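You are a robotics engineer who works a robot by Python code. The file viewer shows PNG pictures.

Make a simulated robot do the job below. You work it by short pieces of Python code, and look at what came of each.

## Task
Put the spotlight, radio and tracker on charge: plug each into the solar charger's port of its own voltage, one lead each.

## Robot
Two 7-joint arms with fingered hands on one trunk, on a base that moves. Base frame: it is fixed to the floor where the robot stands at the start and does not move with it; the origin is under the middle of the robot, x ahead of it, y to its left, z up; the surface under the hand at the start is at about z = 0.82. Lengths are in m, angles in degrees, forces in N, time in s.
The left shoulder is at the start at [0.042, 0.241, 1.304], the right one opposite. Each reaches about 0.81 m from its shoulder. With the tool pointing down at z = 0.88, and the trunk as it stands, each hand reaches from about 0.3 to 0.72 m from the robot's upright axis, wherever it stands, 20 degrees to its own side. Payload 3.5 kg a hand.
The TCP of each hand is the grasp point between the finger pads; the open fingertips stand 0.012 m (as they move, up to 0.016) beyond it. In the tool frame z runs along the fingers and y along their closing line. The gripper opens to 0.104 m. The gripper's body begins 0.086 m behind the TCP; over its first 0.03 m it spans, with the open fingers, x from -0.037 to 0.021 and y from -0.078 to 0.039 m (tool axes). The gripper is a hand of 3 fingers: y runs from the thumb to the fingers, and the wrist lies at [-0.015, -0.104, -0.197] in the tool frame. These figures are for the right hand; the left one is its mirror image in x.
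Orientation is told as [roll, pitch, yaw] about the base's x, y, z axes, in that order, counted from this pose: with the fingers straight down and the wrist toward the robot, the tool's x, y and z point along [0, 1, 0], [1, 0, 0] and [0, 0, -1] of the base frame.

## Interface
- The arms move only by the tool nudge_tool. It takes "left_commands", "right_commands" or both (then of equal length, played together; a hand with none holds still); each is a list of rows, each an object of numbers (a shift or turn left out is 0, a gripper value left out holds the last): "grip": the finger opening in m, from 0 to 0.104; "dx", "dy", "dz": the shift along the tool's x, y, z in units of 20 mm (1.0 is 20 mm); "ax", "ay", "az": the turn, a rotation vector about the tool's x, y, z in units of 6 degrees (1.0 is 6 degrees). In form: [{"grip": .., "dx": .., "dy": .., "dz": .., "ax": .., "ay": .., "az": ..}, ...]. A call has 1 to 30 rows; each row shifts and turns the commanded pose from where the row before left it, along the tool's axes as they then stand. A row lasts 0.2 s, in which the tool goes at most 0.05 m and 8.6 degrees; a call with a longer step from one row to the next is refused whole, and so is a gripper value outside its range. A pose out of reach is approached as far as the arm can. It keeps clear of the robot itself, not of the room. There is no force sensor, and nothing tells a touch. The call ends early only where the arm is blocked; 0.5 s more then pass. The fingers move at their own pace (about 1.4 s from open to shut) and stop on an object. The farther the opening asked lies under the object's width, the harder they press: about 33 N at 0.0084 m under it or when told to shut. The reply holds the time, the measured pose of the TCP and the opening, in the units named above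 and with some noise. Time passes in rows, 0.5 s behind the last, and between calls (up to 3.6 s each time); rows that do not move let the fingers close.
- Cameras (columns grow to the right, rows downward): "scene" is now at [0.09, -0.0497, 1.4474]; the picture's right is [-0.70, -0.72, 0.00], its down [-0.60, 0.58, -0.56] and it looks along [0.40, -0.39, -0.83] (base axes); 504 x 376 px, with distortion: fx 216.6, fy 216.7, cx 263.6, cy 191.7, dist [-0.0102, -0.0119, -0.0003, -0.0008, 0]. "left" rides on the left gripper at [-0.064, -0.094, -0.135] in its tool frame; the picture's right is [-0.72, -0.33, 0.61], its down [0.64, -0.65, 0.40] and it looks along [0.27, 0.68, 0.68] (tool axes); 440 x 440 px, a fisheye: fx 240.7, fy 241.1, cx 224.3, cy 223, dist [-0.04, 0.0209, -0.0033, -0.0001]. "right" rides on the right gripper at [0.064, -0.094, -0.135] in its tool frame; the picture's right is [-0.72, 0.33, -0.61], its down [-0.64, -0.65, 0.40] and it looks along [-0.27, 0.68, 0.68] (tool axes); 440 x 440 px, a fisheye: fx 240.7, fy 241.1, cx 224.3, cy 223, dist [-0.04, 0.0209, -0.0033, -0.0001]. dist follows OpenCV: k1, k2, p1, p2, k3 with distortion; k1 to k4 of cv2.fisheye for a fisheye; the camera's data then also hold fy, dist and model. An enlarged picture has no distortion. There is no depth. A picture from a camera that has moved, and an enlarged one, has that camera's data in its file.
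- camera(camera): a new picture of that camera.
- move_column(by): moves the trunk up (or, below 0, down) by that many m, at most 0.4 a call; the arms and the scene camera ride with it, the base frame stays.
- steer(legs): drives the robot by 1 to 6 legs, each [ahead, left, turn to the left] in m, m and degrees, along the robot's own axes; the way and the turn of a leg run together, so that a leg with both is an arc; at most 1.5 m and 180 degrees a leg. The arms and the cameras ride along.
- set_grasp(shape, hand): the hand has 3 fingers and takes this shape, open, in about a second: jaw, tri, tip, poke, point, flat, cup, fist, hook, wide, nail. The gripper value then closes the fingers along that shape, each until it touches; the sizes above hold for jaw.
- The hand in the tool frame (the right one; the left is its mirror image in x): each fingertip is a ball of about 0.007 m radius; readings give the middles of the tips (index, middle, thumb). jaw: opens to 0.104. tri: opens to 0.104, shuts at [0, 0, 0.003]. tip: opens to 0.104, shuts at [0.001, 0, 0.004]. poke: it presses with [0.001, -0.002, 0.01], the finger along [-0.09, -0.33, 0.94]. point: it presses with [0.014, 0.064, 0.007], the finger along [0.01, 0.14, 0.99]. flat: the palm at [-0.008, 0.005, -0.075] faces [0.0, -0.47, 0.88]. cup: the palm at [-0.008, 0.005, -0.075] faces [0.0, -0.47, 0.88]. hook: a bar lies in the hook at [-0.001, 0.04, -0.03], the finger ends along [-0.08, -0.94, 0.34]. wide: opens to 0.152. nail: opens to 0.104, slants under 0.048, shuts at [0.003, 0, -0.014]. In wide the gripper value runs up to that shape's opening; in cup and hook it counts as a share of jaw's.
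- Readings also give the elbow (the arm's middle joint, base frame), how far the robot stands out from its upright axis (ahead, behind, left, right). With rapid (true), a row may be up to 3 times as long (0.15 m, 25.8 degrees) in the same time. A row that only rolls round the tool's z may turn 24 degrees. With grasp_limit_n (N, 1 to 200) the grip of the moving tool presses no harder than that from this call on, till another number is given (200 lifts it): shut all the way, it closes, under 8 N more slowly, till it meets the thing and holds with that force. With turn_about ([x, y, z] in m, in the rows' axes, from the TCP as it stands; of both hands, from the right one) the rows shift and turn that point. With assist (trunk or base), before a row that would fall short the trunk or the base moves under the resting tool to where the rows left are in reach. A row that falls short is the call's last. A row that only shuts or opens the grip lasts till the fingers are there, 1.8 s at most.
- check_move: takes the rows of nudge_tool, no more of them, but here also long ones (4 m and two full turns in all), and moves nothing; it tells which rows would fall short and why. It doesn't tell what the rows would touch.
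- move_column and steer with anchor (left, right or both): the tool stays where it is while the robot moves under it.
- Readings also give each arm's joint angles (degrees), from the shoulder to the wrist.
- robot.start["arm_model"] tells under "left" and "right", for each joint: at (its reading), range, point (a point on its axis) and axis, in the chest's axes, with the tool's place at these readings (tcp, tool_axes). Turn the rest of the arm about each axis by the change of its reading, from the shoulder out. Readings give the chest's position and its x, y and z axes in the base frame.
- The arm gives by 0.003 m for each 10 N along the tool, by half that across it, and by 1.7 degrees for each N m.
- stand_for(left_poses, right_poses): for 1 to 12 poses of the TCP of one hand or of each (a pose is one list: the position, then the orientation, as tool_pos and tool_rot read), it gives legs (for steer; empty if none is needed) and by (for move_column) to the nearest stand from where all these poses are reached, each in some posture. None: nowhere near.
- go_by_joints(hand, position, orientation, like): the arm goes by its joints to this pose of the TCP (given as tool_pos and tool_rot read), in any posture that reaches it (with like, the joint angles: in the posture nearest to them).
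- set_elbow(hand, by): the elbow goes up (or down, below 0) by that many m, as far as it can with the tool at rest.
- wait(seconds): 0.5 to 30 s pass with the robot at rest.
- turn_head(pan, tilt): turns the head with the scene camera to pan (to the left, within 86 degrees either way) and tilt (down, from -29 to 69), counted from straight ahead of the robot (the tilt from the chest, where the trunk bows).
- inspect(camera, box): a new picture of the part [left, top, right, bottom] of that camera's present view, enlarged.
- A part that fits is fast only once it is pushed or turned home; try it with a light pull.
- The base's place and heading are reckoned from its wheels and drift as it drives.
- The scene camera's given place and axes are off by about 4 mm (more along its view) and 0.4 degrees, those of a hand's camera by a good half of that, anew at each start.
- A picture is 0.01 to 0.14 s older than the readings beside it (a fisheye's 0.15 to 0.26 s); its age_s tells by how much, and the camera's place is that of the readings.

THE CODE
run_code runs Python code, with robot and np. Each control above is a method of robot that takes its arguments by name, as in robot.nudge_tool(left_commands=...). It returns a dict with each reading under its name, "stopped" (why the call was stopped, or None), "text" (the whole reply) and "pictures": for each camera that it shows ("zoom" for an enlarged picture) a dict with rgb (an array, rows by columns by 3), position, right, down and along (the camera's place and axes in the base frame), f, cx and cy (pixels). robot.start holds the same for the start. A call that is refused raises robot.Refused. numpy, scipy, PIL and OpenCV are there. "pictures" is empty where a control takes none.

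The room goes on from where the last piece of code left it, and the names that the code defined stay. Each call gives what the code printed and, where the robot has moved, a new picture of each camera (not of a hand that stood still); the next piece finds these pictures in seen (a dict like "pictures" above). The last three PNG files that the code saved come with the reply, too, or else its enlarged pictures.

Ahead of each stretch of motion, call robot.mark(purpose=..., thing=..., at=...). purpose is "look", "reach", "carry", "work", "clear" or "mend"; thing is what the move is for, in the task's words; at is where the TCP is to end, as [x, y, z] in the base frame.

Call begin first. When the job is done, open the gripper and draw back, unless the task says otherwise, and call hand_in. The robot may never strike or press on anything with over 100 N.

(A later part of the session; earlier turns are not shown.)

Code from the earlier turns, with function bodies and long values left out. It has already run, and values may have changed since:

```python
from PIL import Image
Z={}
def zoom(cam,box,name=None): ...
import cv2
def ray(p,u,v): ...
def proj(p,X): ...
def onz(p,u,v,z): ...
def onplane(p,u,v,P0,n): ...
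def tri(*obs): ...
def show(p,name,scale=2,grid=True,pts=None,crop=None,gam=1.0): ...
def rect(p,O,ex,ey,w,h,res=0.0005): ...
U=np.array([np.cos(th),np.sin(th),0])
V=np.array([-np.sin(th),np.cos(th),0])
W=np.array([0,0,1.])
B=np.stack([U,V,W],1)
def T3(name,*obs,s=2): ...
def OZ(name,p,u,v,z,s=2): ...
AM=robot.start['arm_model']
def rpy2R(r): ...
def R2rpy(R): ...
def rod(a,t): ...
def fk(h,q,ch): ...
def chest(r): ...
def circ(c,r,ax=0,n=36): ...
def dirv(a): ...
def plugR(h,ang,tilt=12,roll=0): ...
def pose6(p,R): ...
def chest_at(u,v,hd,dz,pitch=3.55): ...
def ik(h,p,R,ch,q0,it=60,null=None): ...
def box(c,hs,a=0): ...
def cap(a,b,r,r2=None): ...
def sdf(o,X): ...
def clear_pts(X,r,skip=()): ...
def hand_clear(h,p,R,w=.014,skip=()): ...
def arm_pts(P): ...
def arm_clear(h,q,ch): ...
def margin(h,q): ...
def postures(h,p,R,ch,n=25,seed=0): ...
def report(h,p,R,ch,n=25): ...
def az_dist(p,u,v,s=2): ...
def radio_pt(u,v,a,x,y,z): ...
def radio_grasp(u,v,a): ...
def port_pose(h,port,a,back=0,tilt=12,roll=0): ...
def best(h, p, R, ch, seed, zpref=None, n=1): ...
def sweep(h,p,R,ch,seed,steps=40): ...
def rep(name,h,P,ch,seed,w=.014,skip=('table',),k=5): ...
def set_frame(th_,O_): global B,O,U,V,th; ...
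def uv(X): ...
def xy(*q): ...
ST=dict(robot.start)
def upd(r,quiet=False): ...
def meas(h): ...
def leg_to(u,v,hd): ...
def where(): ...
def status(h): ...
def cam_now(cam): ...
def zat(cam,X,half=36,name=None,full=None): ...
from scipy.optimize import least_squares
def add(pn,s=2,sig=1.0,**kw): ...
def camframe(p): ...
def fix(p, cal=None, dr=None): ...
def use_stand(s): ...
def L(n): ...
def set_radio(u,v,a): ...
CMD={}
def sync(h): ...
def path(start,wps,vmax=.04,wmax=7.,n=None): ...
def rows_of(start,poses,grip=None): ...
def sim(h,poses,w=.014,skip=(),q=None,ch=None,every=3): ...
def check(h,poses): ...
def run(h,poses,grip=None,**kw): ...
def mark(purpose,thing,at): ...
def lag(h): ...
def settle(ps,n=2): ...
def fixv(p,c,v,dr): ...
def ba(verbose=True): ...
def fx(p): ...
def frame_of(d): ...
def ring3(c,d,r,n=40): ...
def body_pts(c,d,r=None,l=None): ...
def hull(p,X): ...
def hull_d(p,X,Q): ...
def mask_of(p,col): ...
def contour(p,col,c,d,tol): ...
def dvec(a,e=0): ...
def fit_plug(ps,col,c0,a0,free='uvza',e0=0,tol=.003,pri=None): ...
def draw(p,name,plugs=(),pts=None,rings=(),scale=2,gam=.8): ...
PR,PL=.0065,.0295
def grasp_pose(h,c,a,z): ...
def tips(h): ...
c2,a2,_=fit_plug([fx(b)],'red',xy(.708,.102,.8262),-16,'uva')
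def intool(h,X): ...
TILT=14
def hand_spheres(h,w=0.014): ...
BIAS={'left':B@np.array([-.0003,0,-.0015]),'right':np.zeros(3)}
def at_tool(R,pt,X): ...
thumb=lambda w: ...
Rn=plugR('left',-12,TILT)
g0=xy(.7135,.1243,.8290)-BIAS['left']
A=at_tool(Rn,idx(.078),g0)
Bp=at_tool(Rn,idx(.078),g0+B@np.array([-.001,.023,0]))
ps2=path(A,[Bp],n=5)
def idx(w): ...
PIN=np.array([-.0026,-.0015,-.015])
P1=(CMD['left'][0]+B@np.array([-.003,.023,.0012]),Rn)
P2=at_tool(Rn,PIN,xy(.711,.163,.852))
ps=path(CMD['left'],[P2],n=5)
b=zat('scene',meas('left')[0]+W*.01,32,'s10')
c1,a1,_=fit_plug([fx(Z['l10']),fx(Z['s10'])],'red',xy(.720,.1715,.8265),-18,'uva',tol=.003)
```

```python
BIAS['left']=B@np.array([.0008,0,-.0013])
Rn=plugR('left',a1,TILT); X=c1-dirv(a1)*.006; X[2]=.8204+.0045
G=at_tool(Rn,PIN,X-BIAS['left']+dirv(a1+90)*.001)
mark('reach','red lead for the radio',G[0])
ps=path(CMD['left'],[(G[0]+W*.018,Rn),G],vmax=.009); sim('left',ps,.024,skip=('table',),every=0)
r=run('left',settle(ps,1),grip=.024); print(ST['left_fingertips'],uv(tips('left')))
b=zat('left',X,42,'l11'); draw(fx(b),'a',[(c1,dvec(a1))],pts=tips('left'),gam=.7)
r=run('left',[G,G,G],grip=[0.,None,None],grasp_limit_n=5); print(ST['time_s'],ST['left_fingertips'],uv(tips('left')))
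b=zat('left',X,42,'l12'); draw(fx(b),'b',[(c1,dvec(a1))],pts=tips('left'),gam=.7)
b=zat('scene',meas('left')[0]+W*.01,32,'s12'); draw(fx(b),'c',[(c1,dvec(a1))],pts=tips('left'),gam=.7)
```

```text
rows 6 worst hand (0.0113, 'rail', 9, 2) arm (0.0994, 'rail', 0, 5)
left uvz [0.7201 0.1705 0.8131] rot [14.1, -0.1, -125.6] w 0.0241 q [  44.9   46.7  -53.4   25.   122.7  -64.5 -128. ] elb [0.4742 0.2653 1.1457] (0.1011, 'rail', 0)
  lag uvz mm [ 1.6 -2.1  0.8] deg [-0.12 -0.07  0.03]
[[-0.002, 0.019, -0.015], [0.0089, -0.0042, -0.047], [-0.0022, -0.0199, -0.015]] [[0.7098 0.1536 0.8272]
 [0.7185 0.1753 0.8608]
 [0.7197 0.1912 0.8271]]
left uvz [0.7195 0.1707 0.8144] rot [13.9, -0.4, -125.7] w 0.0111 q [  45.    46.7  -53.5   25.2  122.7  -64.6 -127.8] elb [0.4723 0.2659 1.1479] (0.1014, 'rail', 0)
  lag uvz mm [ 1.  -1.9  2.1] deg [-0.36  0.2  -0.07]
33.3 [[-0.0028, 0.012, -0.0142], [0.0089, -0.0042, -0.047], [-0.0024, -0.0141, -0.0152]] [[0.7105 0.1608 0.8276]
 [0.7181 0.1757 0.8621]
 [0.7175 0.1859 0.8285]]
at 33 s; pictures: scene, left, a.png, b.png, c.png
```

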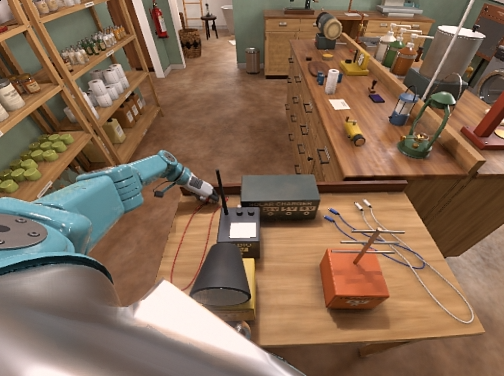

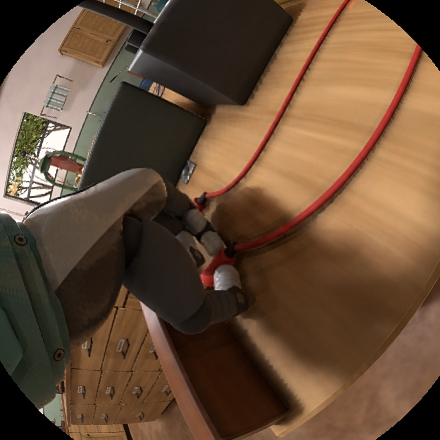

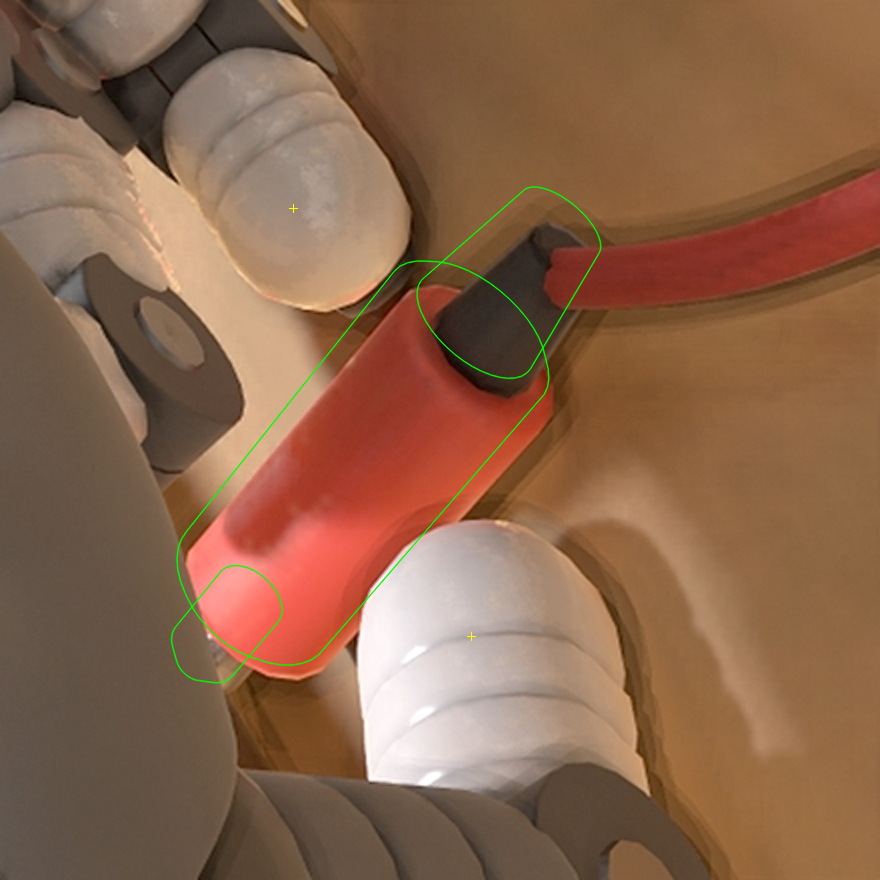

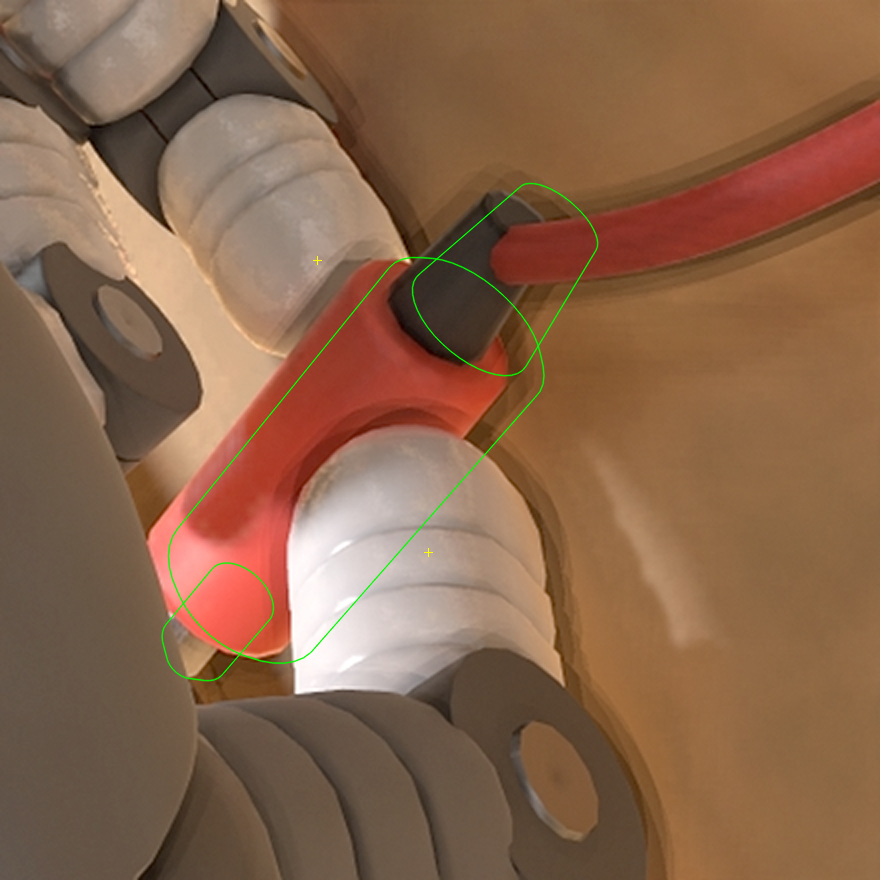

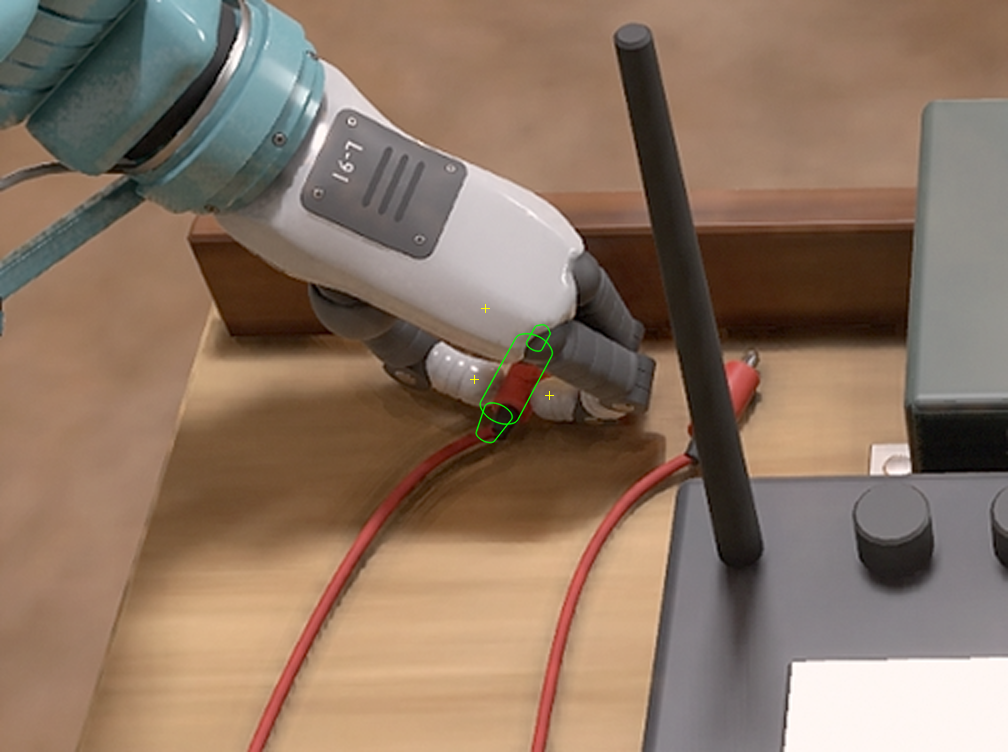

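```python
mark('carry','red lead for the radio',xy(.594,-.187,.865))
ps=[(G[0]+W*h-U*b_,Rn) for h,b_ in((.008,0),(.016,.001),(.024,.003),(.032,.006),(.040,.010),(.046,.013))]
r=run('left',settle(ps,2)); print(ST['left_fingertips'])
def pinch(h): p,R=meas(h); return p+R@(PIN*([1,1,1] if h=='left' else [-1,1,1]))
def look_held(h,col,name,a,other=None):
    X=pinch(h); c=X+dirv(a)*.006
    b=zat(h,X+dirv(a)*.004,44,h[0]+name); s_=zat('scene',X+W*.01,32,'s'+name); return b,s_,c
b,s_,c=look_held('left','red','13',a1)
c,a,e=fit_plug([fx(b)],'red',c,a1,'uvzae')
draw(fx(b),'a',[(c,dvec(a,e))],pts=tips('left'),gam=.7); draw(fx(s_),'b',[(c,dvec(a,e))],pts=tips('left'),gam=.7); print(intool('left',c),dvec(a,e)@meas('left')[1])
```

```text
left uvz [0.7054 0.172  0.8584] rot [14.0, 0.0, -125.5] w 0.009 q [  40.3   61.7  -57.6   53.4  125.7  -56.2 -114.2] elb [0.4577 0.3363 1.182 ] (0.1464, 'rail', 0)
  lag uvz mm [-0.1 -0.5  0.1] deg [ 0.   -0.    0.13]
[[-0.0029, 0.0111, -0.0141], [0.0093, -0.004, -0.0542], [-0.0033, -0.0125, -0.0162]]
plug {'u': 0.7164, 'v': 0.156, 'z': 0.854, 'a': 3.2026, 'e': 24.7398, 'r': 0.0065, 'l': 0.0295} n [441] mad mm 0.17
[0.0132 0.0126 0.0078] [ 0.9381 -0.2847 -0.1974]
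at 35 s; pictures: scene, left, a.png, b.png
```

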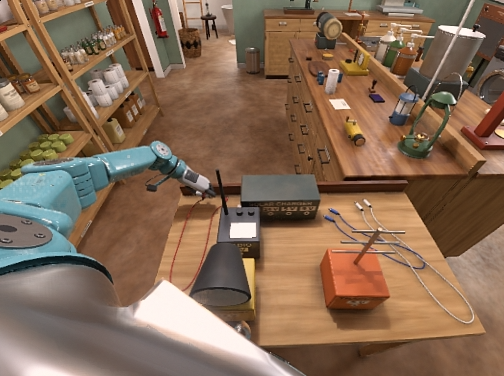

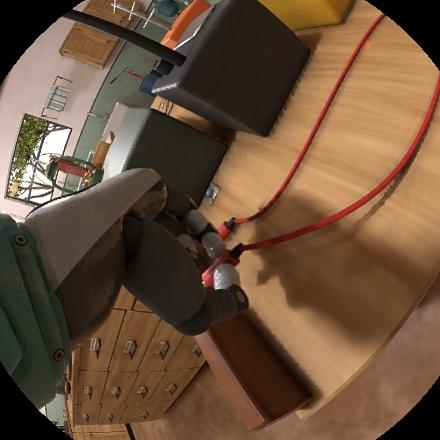

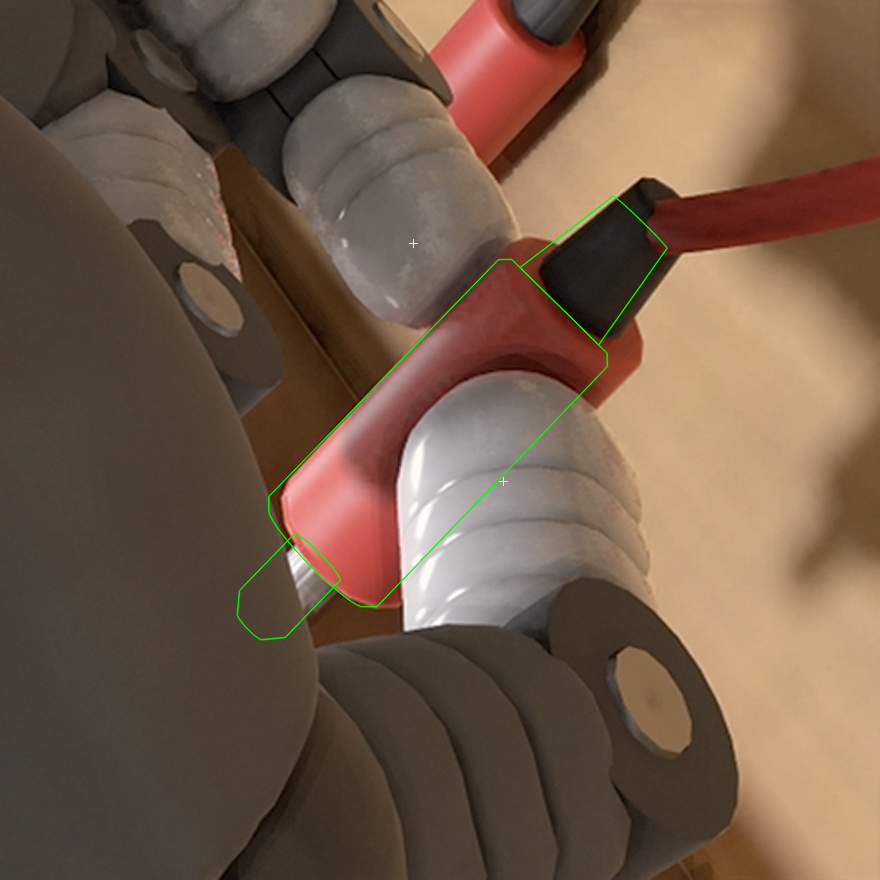

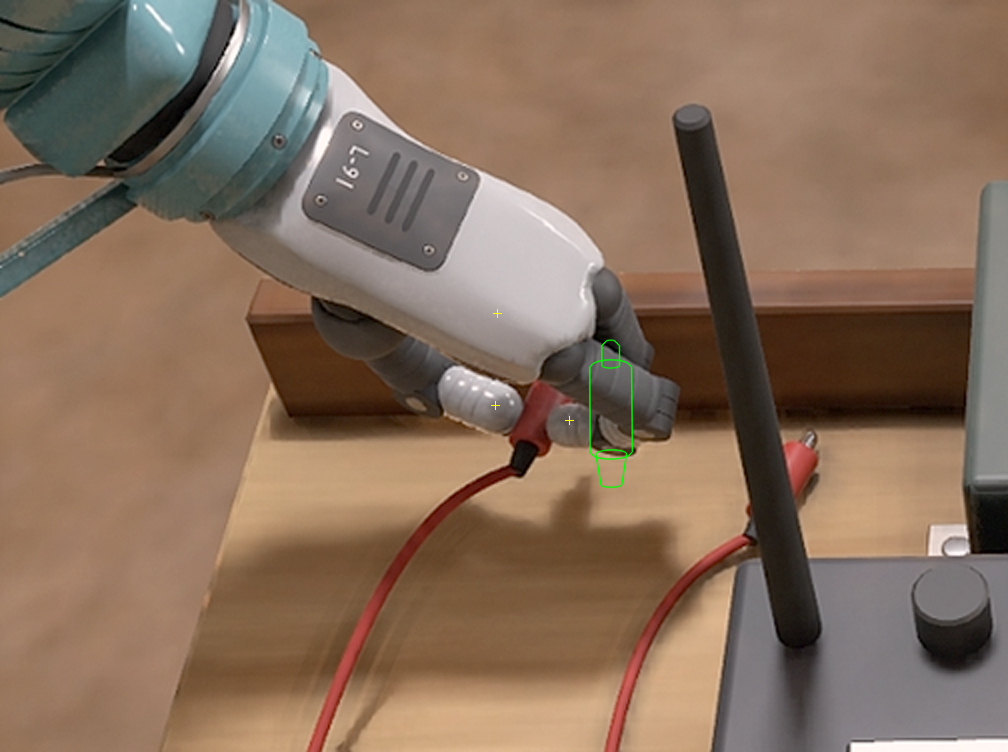

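```python
def fit_plug(ps,col,c0,a0,free='uvza',e0=0,tol=.003,pri=None,quiet=False):
    x=dict(zip('uvz',uv(c0))); x.update(a=a0,e=e0,r=PR,l=PL); sc=dict(u=1e-3,v=1e-3,z=1e-3,a=2,e=2,r=1e-3,l=1e-3)
    for t in (tol,tol*.6,.0012,.0007):
        Qs=[contour(p,col,xy(x['u'],x['v'],x['z']),dvec(x['a'],x['e']),t) for p in ps]
        def res(y):
            z=dict(x); z.update({k:x[k]+y[i]*sc[k] for i,k in enumerate(free)}); c=xy(z['u'],z['v'],z['z']); d=dvec(z['a'],z['e']); X=body_pts(c,d,z['r'],z['l'])
            r=np.concatenate([(hull_d(p,X,Q)+.25)/s*1000 for p,(Q,s) in zip(ps,Qs)]); k=t*1000/4
            r=np.sign(r)*k*np.sqrt(np.log1p((r/k)**2))
            return np.r_[r,pri(c,d)] if pri else r
        s=least_squares(res,np.zeros(len(free)),jac=lambda y:np.stack([(res(y+.02*e)-res(y-.02*e))/.04 for e in np.eye(len(free))],1))
        x.update({k:x[k]+s.x[i]*sc[k] for i,k in enumerate(free)})
    if not quiet: print('plug',{k:round(float(v),4) for k,v in x.items()},'n',[len(q[0]) for q in Qs],'mad mm',np.median(np.abs(s.fun)).round(2))
    return xy(x['u'],x['v'],x['z']),x['a'],x['e']
def pinch_prior(h,w=1.):
    t=tips(h); m=(t[0]+t[2])/2; y=meas(h)[1][:,1]
    def pri(c,d):
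        o=(m-c)-d*((m-c)@d); z=np.cross(d,y); return np.array([o@y*1000*1.0*w,o@z*1000*.4*w,np.degrees(d@y)*.2*w])
    return pri
c=pinch('left')+dirv(a1)*.006
for e0 in (3,12):
    cc,a,e=fit_plug([fx(Z['l13']),fx(Z['s13'])],'red',c,a1,'uvzae',e0=e0,tol=.002,pri=pinch_prior('left')); print(intool('left',cc),dvec(a,e)@meas('left')[1])
draw(fx(Z['l13']),'a',[(cc,dvec(a,e))],pts=tips('left'),gam=.7); draw(fx(Z['s13']),'b',[(cc,dvec(a,e))],pts=tips('left'),gam=.7)
```

```text
plug {'u': 0.7054, 'v': 0.1729, 'z': 0.87, 'a': -15.5612, 'e': -7.9088, 'r': 0.0065, 'l': 0.0295} n [217, 21] mad mm 0.19
[ 0.0025 -0.0008 -0.0113] [0.9277 0.0085 0.3731]
plug {'u': 0.7059, 'v': 0.1724, 'z': 0.8678, 'a': -15.8603, 'e': 7.6929, 'r': 0.0065, 'l': 0.0295} n [218, 49] mad mm 0.15
[ 0.0026 -0.0005 -0.0091] [0.9939 0.0137 0.1098]
at 35 s; pictures: a.png, b.png
```

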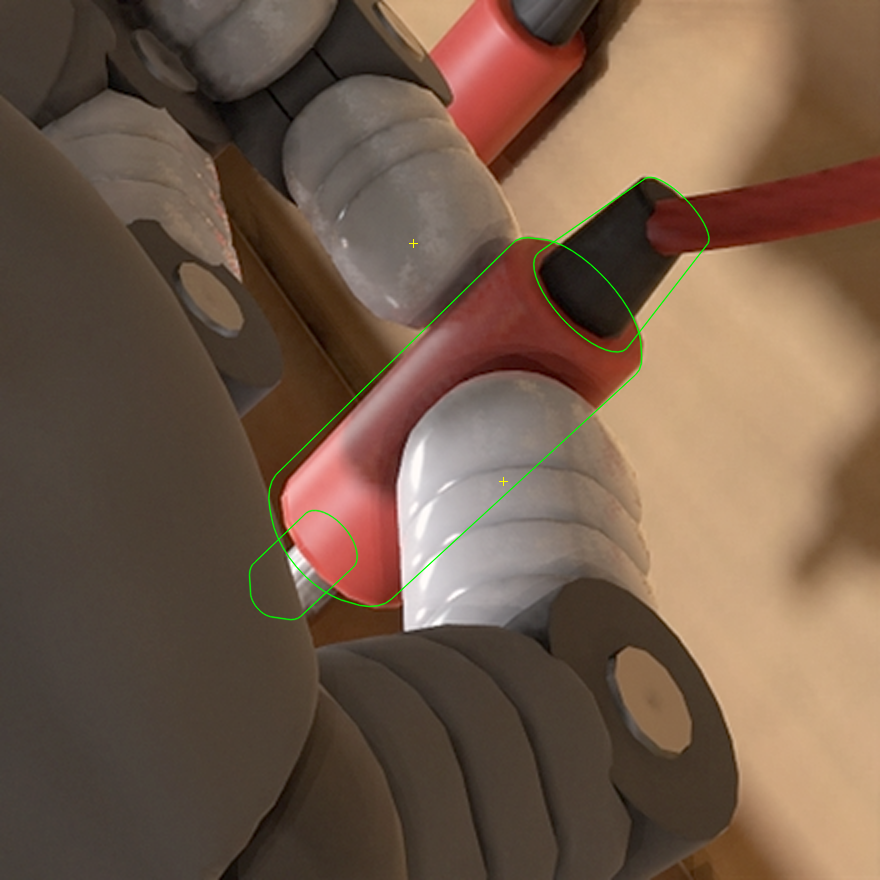

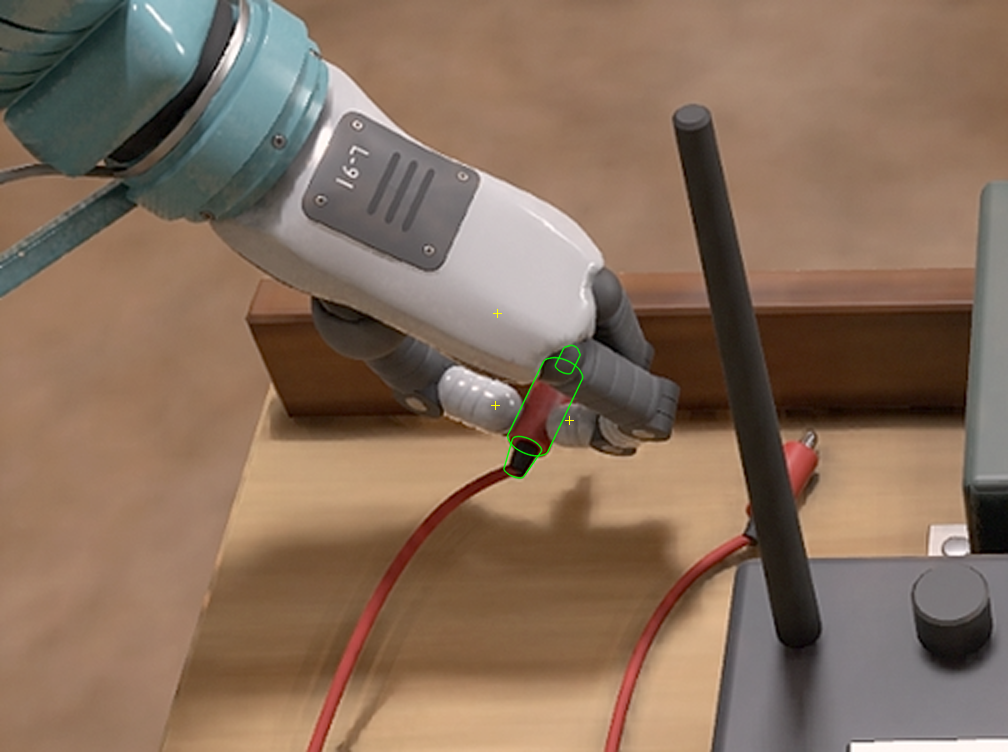

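```python
from scipy.ndimage import map_coordinates,gaussian_filter1d
def plugness(p,col):
    im=p['rgb'].astype(float)+2; r,g,b=im[...,0],im[...,1],im[...,2]
    if col=='red': return r-g-.6*np.clip(g-b,0,None)*2,(r-g)/(r+g)-np.clip(g-b,0,None)/(g+b)
    if col=='blue': return b-r,(b-r)/(b+r)+.1
    return b,np.where(b>110,b/r-.55,0)
def outline(p,X,step=2.):
    i,P=hull(p,X); P=P[i]; P=np.vstack([P,P[:1]]); s=np.r_[0,np.cumsum(np.linalg.norm(np.diff(P,axis=0),axis=1))]; t=np.arange(0,s[-1],step)
    f=lambda t:np.stack([np.interp(t%s[-1],s,P[:,k]) for k in(0,1)],1); Q=f(t); E=f(t+.7)-f(t-.7); N=np.stack([E[:,1],-E[:,0]],1); N/=np.linalg.norm(N,axis=1)[:,None]
    if ((Q.mean(0)-Q)*N).sum()>0: N=-N
    return Q,N
def contour(p,col,c,d,tol):
    sc=p['f']/np.linalg.norm(c-p['position']); Q,N=outline(p,body_pts(c,d),2. if sc>4000 else 1.); E,C=plugness(p,col)
    w=max(tol*sc,2); o=np.arange(-w-3,w+3.01,.25); G_=Q[:,None]+o[None,:,None]*N[:,None]; smp=lambda A:map_coordinates(A,[G_[...,1],G_[...,0]],order=1,mode='nearest')
    e=-gaussian_filter1d(smp(E),3,axis=1,order=1)*4; c_=gaussian_filter1d(smp(C),2,axis=1); ins=np.roll(c_,10,1); out=np.roll(c_,-10,1)
    sc_=np.where((ins>.13)&(ins-out>.08),e,0); sc_[:,:12]=0; sc_[:,-12:]=0; k=sc_.argmax(1); n=np.arange(len(k)); ok=(sc_[n,k]>3)&(k>12)&(k<len(o)-13)
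    H,Wd=E.shape; P=G_[n,k]; ok&=(P[:,0]>3)&(P[:,0]<Wd-4)&(P[:,1]>3)&(P[:,1]<H-4)
    return P[ok]-.25*N[ok],sc
def draw(p,name,plugs=(),pts=None,rings=(),scale=2,gam=.8,col=None):
    im=cv2.resize((255*(p['rgb']/255.)**gam).astype(np.uint8),None,fx=scale,fy=scale,interpolation=cv2.INTER_CUBIC); T=lambda P:np.round(((np.atleast_2d(P)+.5)*scale-.5)*16).astype(np.int32)
    for c,d in plugs:
        for X in (body_pts(c,d),np.vstack([ring3(c+d*PL/2,d,.0025),ring3(c+d*(PL/2+.0075),d,.0025),ring3(c+d*(PL/2+.009),d,.0013)]),np.vstack([ring3(c-d*PL/2,d,.004),ring3(c-d*(PL/2+.009),d,.0025)])):
            i,P=hull(p,X); cv2.polylines(im,[T(P[i])],True,(0,255,0),1,cv2.LINE_AA,4)
        if col:
            for q in T(contour(p,col,c,d,.0007)[0])//16: cv2.circle(im,(int(q[0]),int(q[1])),1,(255,255,255),-1)
    for c,d,r in rings: cv2.polylines(im,[T(proj(p,ring3(c,d,r)))],True,(0,255,255),1,cv2.LINE_AA,4)
    if pts is not None:
        for q in T(proj(p,pts))//16: cv2.drawMarker(im,(int(q[0]),int(q[1])),(255,255,0),cv2.MARKER_CROSS,9,1)
    if name: Image.fromarray(im).save(name+'.png')
    return im
for n,c0,a0 in(('l11',xy(.7195,.1745,.8269),-15),('l7',c2,a2),('l3_red',xy(.7083,.1035,.8269),-13.5),('l3_red',xy(.7177,.1436,.8269),-13.5)):
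    c0=c0.copy(); c0[2]=.8269; fit_plug([fx(Z[n])],'red',c0,a0,'uvarl',tol=.002)
r=run('left',[CMD['left']]*3,grip=[0.,None,None],grasp_limit_n=12); print(ST['left_fingertips'])
b,s_,c=look_held('left','red','14',a1)
cc,a,e=fit_plug([fx(b)],'red',cc,a,'uvzae',e0=e,tol=.002,pri=pinch_prior('left')); print(intool('left',cc),dvec(a,e)@meas('left')[1])
draw(fx(b),'a',[(cc,dvec(a,e))],pts=tips('left'),gam=.7,col='red'); draw(fx(s_),'b',[(cc,dvec(a,e))],pts=tips('left'),gam=.7)
```

```text
plug {'u': 0.7195, 'v': 0.1751, 'z': 0.8269, 'a': -16.5731, 'e': 0.0, 'r': 0.0064, 'l': 0.0286} n [218] mad mm 0.02
plug {'u': 0.7058, 'v': 0.1042, 'z': 0.8269, 'a': -21.1026, 'e': 0.0, 'r': 0.0064, 'l': 0.0291} n [172] mad mm 0.06
plug {'u': 0.7079, 'v': 0.104, 'z': 0.8269, 'a': -13.7263, 'e': 0.0, 'r': 0.0063, 'l': 0.0289} n [244] mad mm 0.05
plug {'u': 0.7174, 'v': 0.1439, 'z': 0.8269, 'a': -13.5384, 'e': 0.0, 'r': 0.0063, 'l': 0.0289} n [286] mad mm 0.05
left uvz [0.7054 0.172  0.8583] rot [14.0, 0.0, -125.5] w 0.0085 q [  40.3   61.6  -57.6   53.3  125.7  -56.2 -114.3] elb [0.4606 0.3357 1.1814] (0.1459, 'rail', 0)
  lag uvz mm [-0.1 -0.5  0. ] deg [ 0.   -0.    0.13]
[[-0.0027, 0.0092, -0.0139], [0.0093, -0.0036, -0.0568], [-0.0031, -0.013, -0.0149]]
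plug {'u': 0.705, 'v': 0.1739, 'z': 0.8681, 'a': -19.4706, 'e': 2.0093, 'r': 0.0065, 'l': 0.0295} n [174] mad mm 0.07
[ 0.0015 -0.0017 -0.0097] [0.9753 0.0767 0.207 ]
at 36 s; pictures: scene, a.png, b.png
```

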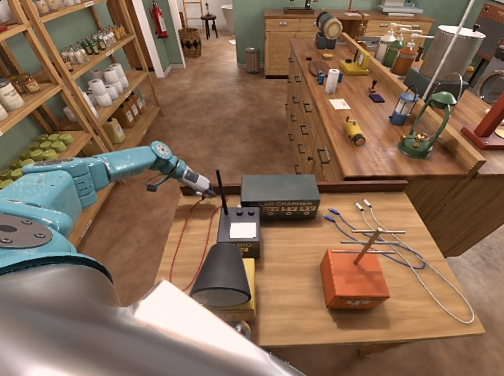

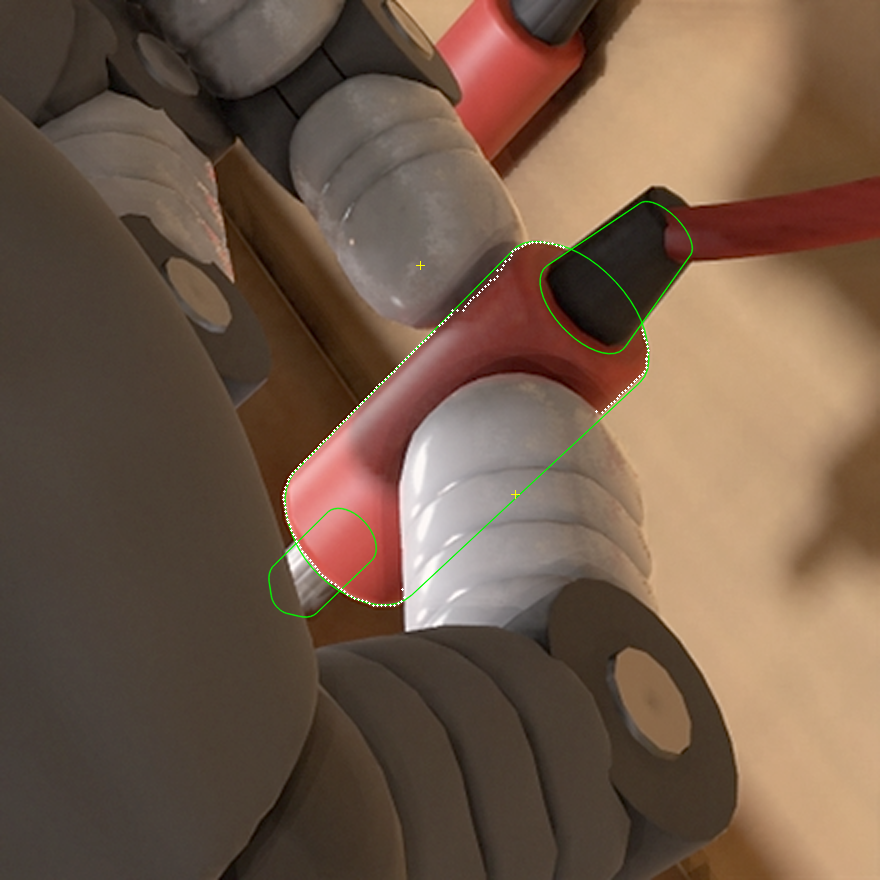

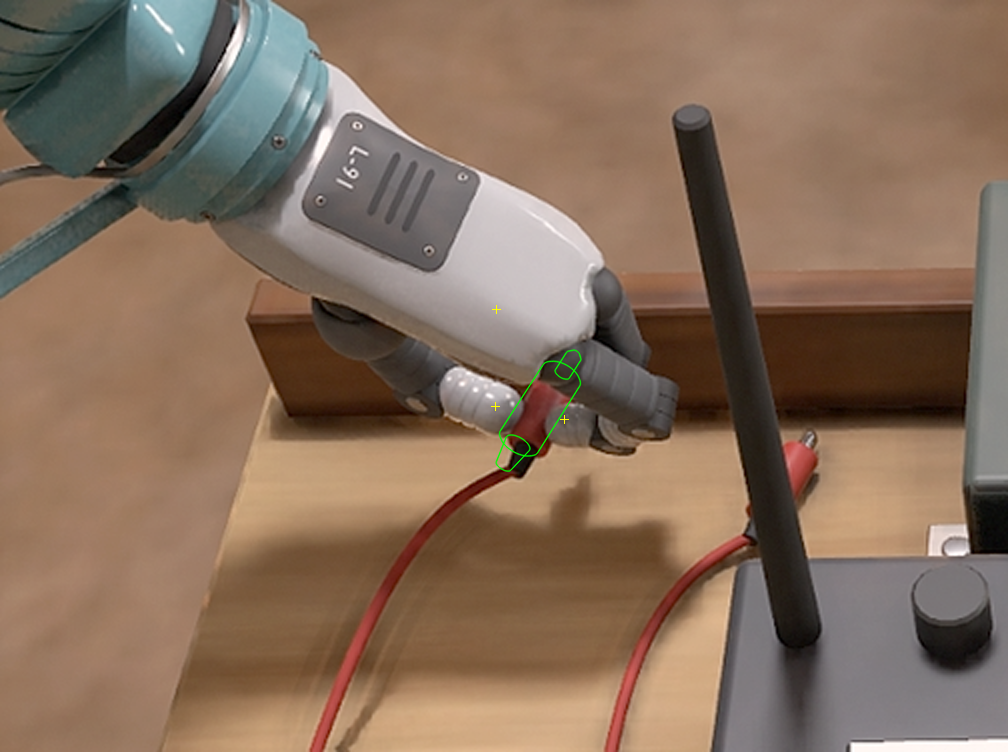

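```python
PR,PL=.00635,.0289
for e0 in (0,14):
    cc,a,e=fit_plug([fx(Z['l14'])],'red',pinch('left')+dirv(a1)*.005-W*.002,a1,'uvzae',e0=e0,tol=.002,pri=pinch_prior('left',.3)); print(intool('left',cc),dvec(a,e)@meas('left')[1])
cc,a,e=fit_plug([fx(Z['l14']),fx(Z['s14'])],'red',cc,a,'uvzae',e0=e,tol=.002,pri=pinch_prior('left',.3)); print(intool('left',cc),dvec(a,e)@meas('left')[1])
draw(fx(Z['l14']),'a',[(cc,dvec(a,e))],pts=tips('left'),gam=.7,col='red'); draw(fx(Z['s14']),'b',[(cc,dvec(a,e))],pts=tips('left'),gam=.7,scale=3,col='red')
Image.open('b.png').crop((500,400,1100,850)).save('b.png')
def pp(u,v,z,ang,tilt=TILT,roll=0,h='left'): return at_tool(plugR(h,ang,tilt,roll),PIN*([1,1,1] if h=='left' else [-1,1,1]),xy(u,v,z))
wps=[pp(.62,.19,.93,-12),pp(.505,.165,1.0,-5),pp(.475,.06,1.02,0,TILT,8),pp(.485,-.06,.99,0,TILT,16)]
ps=path(CMD['left'],wps,vmax=.035); q=sim('left',ps,.012,every=2); check('left',ps)
ps2=path(wps[-1],[pp(.53,-.14,.91,0,TILT,24),pp(.565,-.187,.885,0,TILT,25),pp(.592,-.187,.864,0,TILT,25)],vmax=.03); sim('left',ps2,.012,q=q,every=2)
```

```text
plug {'u': 0.7049, 'v': 0.1739, 'z': 0.8682, 'a': -17.2386, 'e': 5.4761, 'r': 0.0063, 'l': 0.0289} n [172] mad mm 0.04
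[ 0.0014 -0.0017 -0.0098] [0.9883 0.0377 0.148 ]
plug {'u': 0.7049, 'v': 0.1739, 'z': 0.8682, 'a': -17.2209, 'e': 5.4817, 'r': 0.0063, 'l': 0.0289} n [172] mad mm 0.04
[ 0.0014 -0.0017 -0.0098] [0.9883 0.0374 0.148 ]
plug {'u': 0.7054, 'v': 0.1729, 'z': 0.8672, 'a': -15.1075, 'e': 8.2754, 'r': 0.0063, 'l': 0.0289} n [173, 60] mad mm 0.1
[ 0.0019 -0.0008 -0.0087] [0.995  0.0007 0.0997]
0 [0.697 0.176 0.865] [  38.   65.  -57.   59.  126.  -54. -112.] e 0.0 elb [0.45 0.35 1.19] (0.0407, 'rail', 9) (0.156, 'rail', 0)
2 [0.642 0.187 0.905] [  29.   82.  -57.   85.  131.  -41. -104.] e 0.0 elb [0.42 0.41 1.25] (0.0436, 'radio', 2) (0.1745, 'aerial', 0)
4 [0.584 0.184 0.942] [  24.   96.  -60.  106.  136.  -27. -100.] e 0.0 elb [0.4  0.43 1.31] (0.048, 'aerial', 2) (0.164, 'aerial', 0)
6 [0.526 0.171 0.977] [ 21. 107. -61. 125. 134. -14. -91.] e 0.0 elb [0.38 0.43 1.37] (0.0577, 'aerial', 6) (0.1664, 'aerial', 0)
8 [0.49 0.12 1.  ] [-23. 130. -27. 139. 130.  14. -68.] e 0.0 elb [0.45 0.33 1.46] (0.0485, 'lamp', 3) (0.1408, 'aerial', 0)
10 [0.481 0.052 1.006] [-37. 147.  -5. 142. 162.  24. -75.] e 0.0006 elb [0.47 0.22 1.48] (0.0463, 'lamp', 12) (0.1117, 'aerial', 0)
12 [ 0.484 -0.016  0.993] [-45. 147.   7. 135. 164.  25. -67.] e 0.0737 elb [0.49 0.21 1.45] (0.0504, 'lamp', 10) (0.083, 'aerial', 0)
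14 [ 0.491 -0.058  0.976] [-49. 147.  10. 128. 164.  24. -63.] e 0.113 elb [0.5  0.2  1.43] (0.0585, 'radio', 8) (0.0544, 'aerial', 0)
rows 15 worst hand (0.0407, 'rail', 9, 0) arm (0.0544, 'aerial', 0, 14)
check: every row is in reach
0 [ 0.494 -0.063  0.969] [-51. 147.  10. 126. 164.  24. -63.] e 0.118 elb [0.5  0.2  1.43] (0.0541, 'radio', 8) (0.0458, 'aerial', 0)
2 [ 0.513 -0.099  0.928] [-60. 147.   9. 116. 164.  23. -61.] e 0.1644 elb [0.52 0.19 1.39] (0.0441, 'radio', 9) (-0.0047, 'aerial', 0)
4 [ 0.538 -0.138  0.895] [-66. 147.   7. 107. 164.  20. -53.] e 0.2481 elb [0.53 0.18 1.37] (0.0546, 'trk', 3) (-0.0256, 'aerial', 0)
6 [ 0.568 -0.182  0.874] [-66. 147.   5.  97. 164.  15. -44.] e 0.3311 elb [0.53 0.19 1.37] (0.0341, 'charger', 6) (-0.0087, 'aerial', 0)
8 [ 0.598 -0.182  0.851] [-66. 147.   5.  89. 164.   9. -42.] e 0.3554 elb [0.53 0.19 1.37] (0.0057, 'charger', 6) (0.0237, 'aerial', 0)
rows 9 worst hand (0.0057, 'charger', 6, 8) arm (-0.0256, 'aerial', 0, 4)
at 36 s; pictures: scene, a.png, b.png
```

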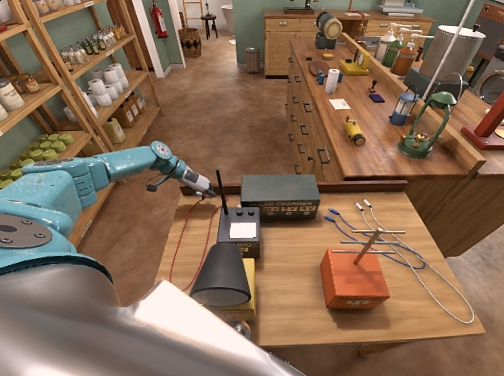

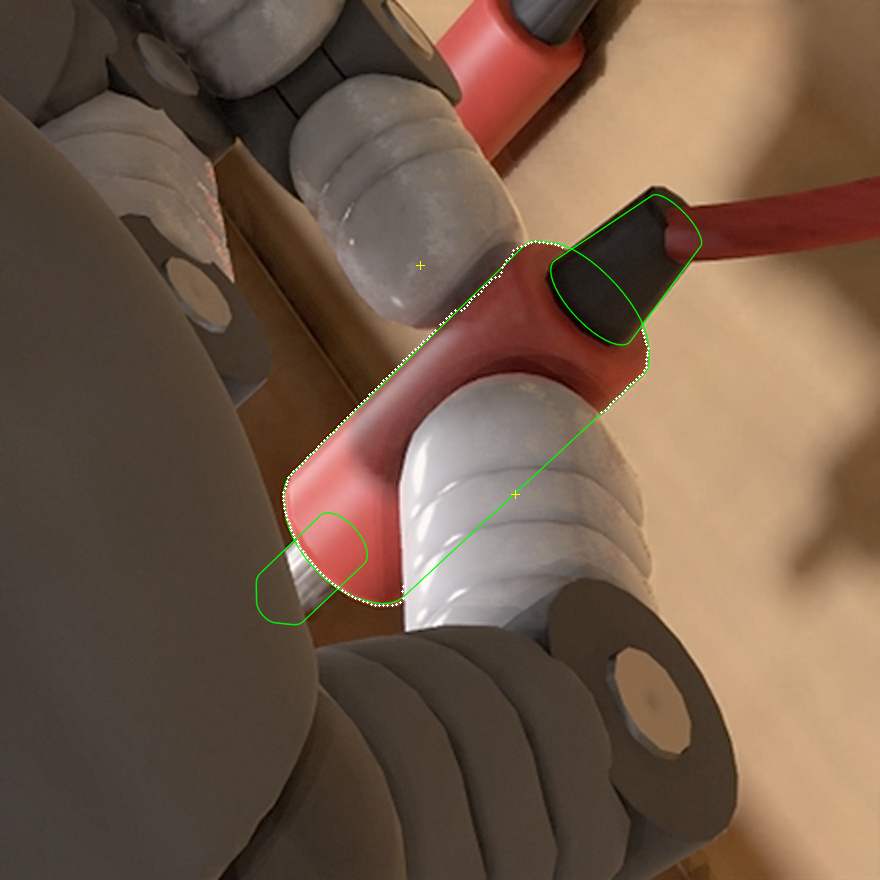

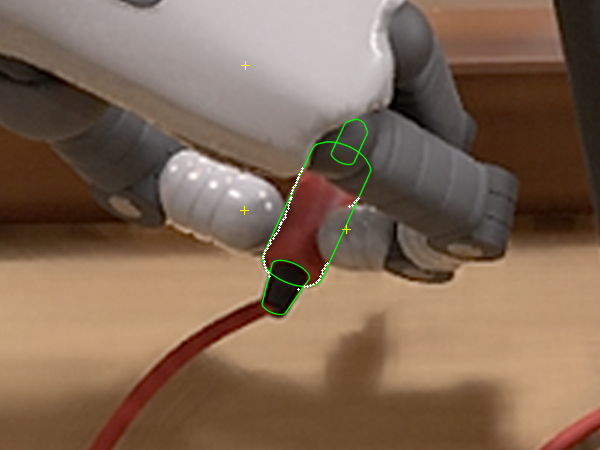

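```python
def limnull(h):
    m=AM[h]
    def f(q):
        a=np.clip(25-(q-m['lo']),0,None)-np.clip(25-(m['hi']-q),0,None); return np.radians(a)*.05
    return f
def sim(h,poses,w=.014,skip=(),q=None,ch=None,every=3):
    ch=ch or chest(ST); q=np.array(ST[h+'_joint angles'] if q is None else q,float); worst=[(9,),(9,)]; em=0; mm=99
    for i,(p,R) in enumerate(poses):
        q,e=ik(h,p,R,ch,q,24,limnull(h)); hc=hand_clear(h,p,R,w,skip); ac=arm_clear(h,q,ch); worst=[min(worst[0],hc+(i,)),min(worst[1],ac+(i,))]; em=max(em,e); mm=min(mm,margin(h,q).min())
        if every and (i%every==0 or i==len(poses)-1): print(i,uv(p).round(3),q.round(0),'e',round(e,4),'elb',uv(fk(h,q,ch)[2][3]).round(2),hc,ac)
    print('rows',len(poses),'worst hand',worst[0],'arm',worst[1],'err',round(em,4),'margin',round(mm)); return q
for wps in ([pp(.62,.19,.92,-18),pp(.50,.16,.975,-25,10,8),pp(.47,.06,1.0,-25,8,18),pp(.48,-.06,.985,-12,8,24)],):
    ps=path(CMD['left'],wps,vmax=.035); q=sim('left',ps,.012,every=2); check('left',ps)
    ps2=path(wps[-1],[pp(.53,-.14,.91,0,7,24),pp(.565,-.187,.885,0,7,22),pp(.592,-.187,.868,0,7,20)],vmax=.03); sim('left',ps2,.012,q=q,every=2); check('left',ps+ps2)
```

```text
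0 [0.697 0.176 0.864] [  39.   65.  -57.   58.  126.  -55. -113.] e 0.0 elb [0.45 0.35 1.19] (0.0401, 'rail', 9) (0.1548, 'rail', 0)
2 [0.64  0.186 0.898] [  30.   79.  -57.   82.  131.  -46. -109.] e 0.0 elb [0.43 0.4  1.24] (0.0417, 'radio', 2) (0.1766, 'aerial', 0)
4 [0.58  0.183 0.927] [  27.   91.  -59.  102.  127.  -37. -101.] e 0.0 elb [0.41 0.42 1.29] (0.0458, 'radio', 2) (0.1526, 'aerial', 0)
6 [0.52  0.167 0.952] [ 25.  98. -58. 119. 112. -33. -83.] e 0.0 elb [0.4  0.43 1.32] (0.0494, 'radio', 1) (0.1303, 'aerial', 0)
8 [0.485 0.118 0.977] [ 25.  91. -47. 132.  84. -47. -48.] e 0.0 elb [0.41 0.42 1.3 ] (0.0247, 'lamp', 3) (0.095, 'aerial', 0)
10 [0.476 0.053 0.986] [ 33.  69. -44. 133.  70. -74. -30.] e 0.0 elb [0.44 0.37 1.2 ] (0.0195, 'lamp', 3) (0.0764, 'aerial', 0)
12 [ 0.478 -0.014  0.981] [ 41.  50. -50. 126.  59. -88. -17.] e 0.0 elb [0.47 0.29 1.15] (0.0509, 'radio', 0) (0.0667, 'aerial', 2)
14 [ 0.486 -0.057  0.971] [ 46.  40. -54. 118.  54. -92. -12.] e 0.0 elb [0.47 0.23 1.13] (0.0557, 'radio', 8) (0.0504, 'aerial', 3)
rows 15 worst hand (0.0154, 'lamp', 3, 9) arm (0.0504, 'aerial', 3, 14) err 0.0 margin 10
check: every row is in reach
0 [ 0.489 -0.062  0.964] [ 46.  39. -55. 116.  53. -91. -12.] e 0.0 elb [0.47 0.23 1.13] (0.0519, 'radio', 8) (0.0467, 'aerial', 3)
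2 [ 0.51  -0.098  0.926] [ 46.  32. -57. 102.  48. -86. -12.] e 0.0 elb [0.47 0.19 1.12] (0.0456, 'radio', 9) (0.0295, 'aerial', 4)
4 [ 0.536 -0.138  0.895] [ 48.  23. -58.  86.  45. -81. -13.] e 0.0 elb [0.46 0.15 1.11] (0.0606, 'charger', 6) (0.0278, 'aerial', 5)
6 [ 0.565 -0.182  0.874] [ 52.  15. -58.  67.  45. -74. -20.] e 0.0 elb [0.46 0.1  1.12] (0.0324, 'charger', 6) (0.0363, 'aerial', 5)
8 [ 0.596 -0.183  0.854] [ 54.  13. -56.  55.  48. -66. -28.] e 0.0 elb [0.45 0.09 1.12] (0.001, 'charger', 12) (0.0327, 'aerial', 5)
rows 9 worst hand (0.001, 'charger', 12, 8) arm (0.0267, 'aerial', 4, 3) err 0.0 margin 24
check: every row is in reach
at 36 s; pictures: scene
```

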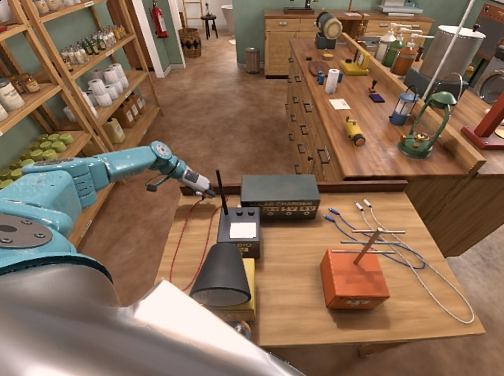

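```python
wps=[pp(.62,.19,.92,-18),pp(.505,.165,.975,-22,10,8),pp(.478,.07,1.005,-20,8,16)]
ps=path(CMD['left'],wps,vmax=.035); sim('left',ps,.012,every=0)
r=run('left',settle(ps,1))
X=pinch('left'); s_=zat('scene',X+W*.02,42,'s15'); draw(fx(s_),'a',pts=tips('left'),gam=.7)
```

```text
rows 11 worst hand (0.0258, 'lamp', 3, 9) arm (0.0795, 'aerial', 0, 10) err 0.0 margin 10
left uvz [0.4849 0.0711 0.9884] rot [8.2, 16.0, -130.4] w 0.0078 q [ 31.2  76.6 -44.9 133.5  73.4 -64.4 -30.2] elb [0.4341 0.3923 1.2343] (0.0779, 'aerial', 0)
  lag uvz mm [ 1.7  0.3 -2.3] deg [-0.07 -0.18 -0.02]
at 39 s; pictures: scene, left, a.png
```

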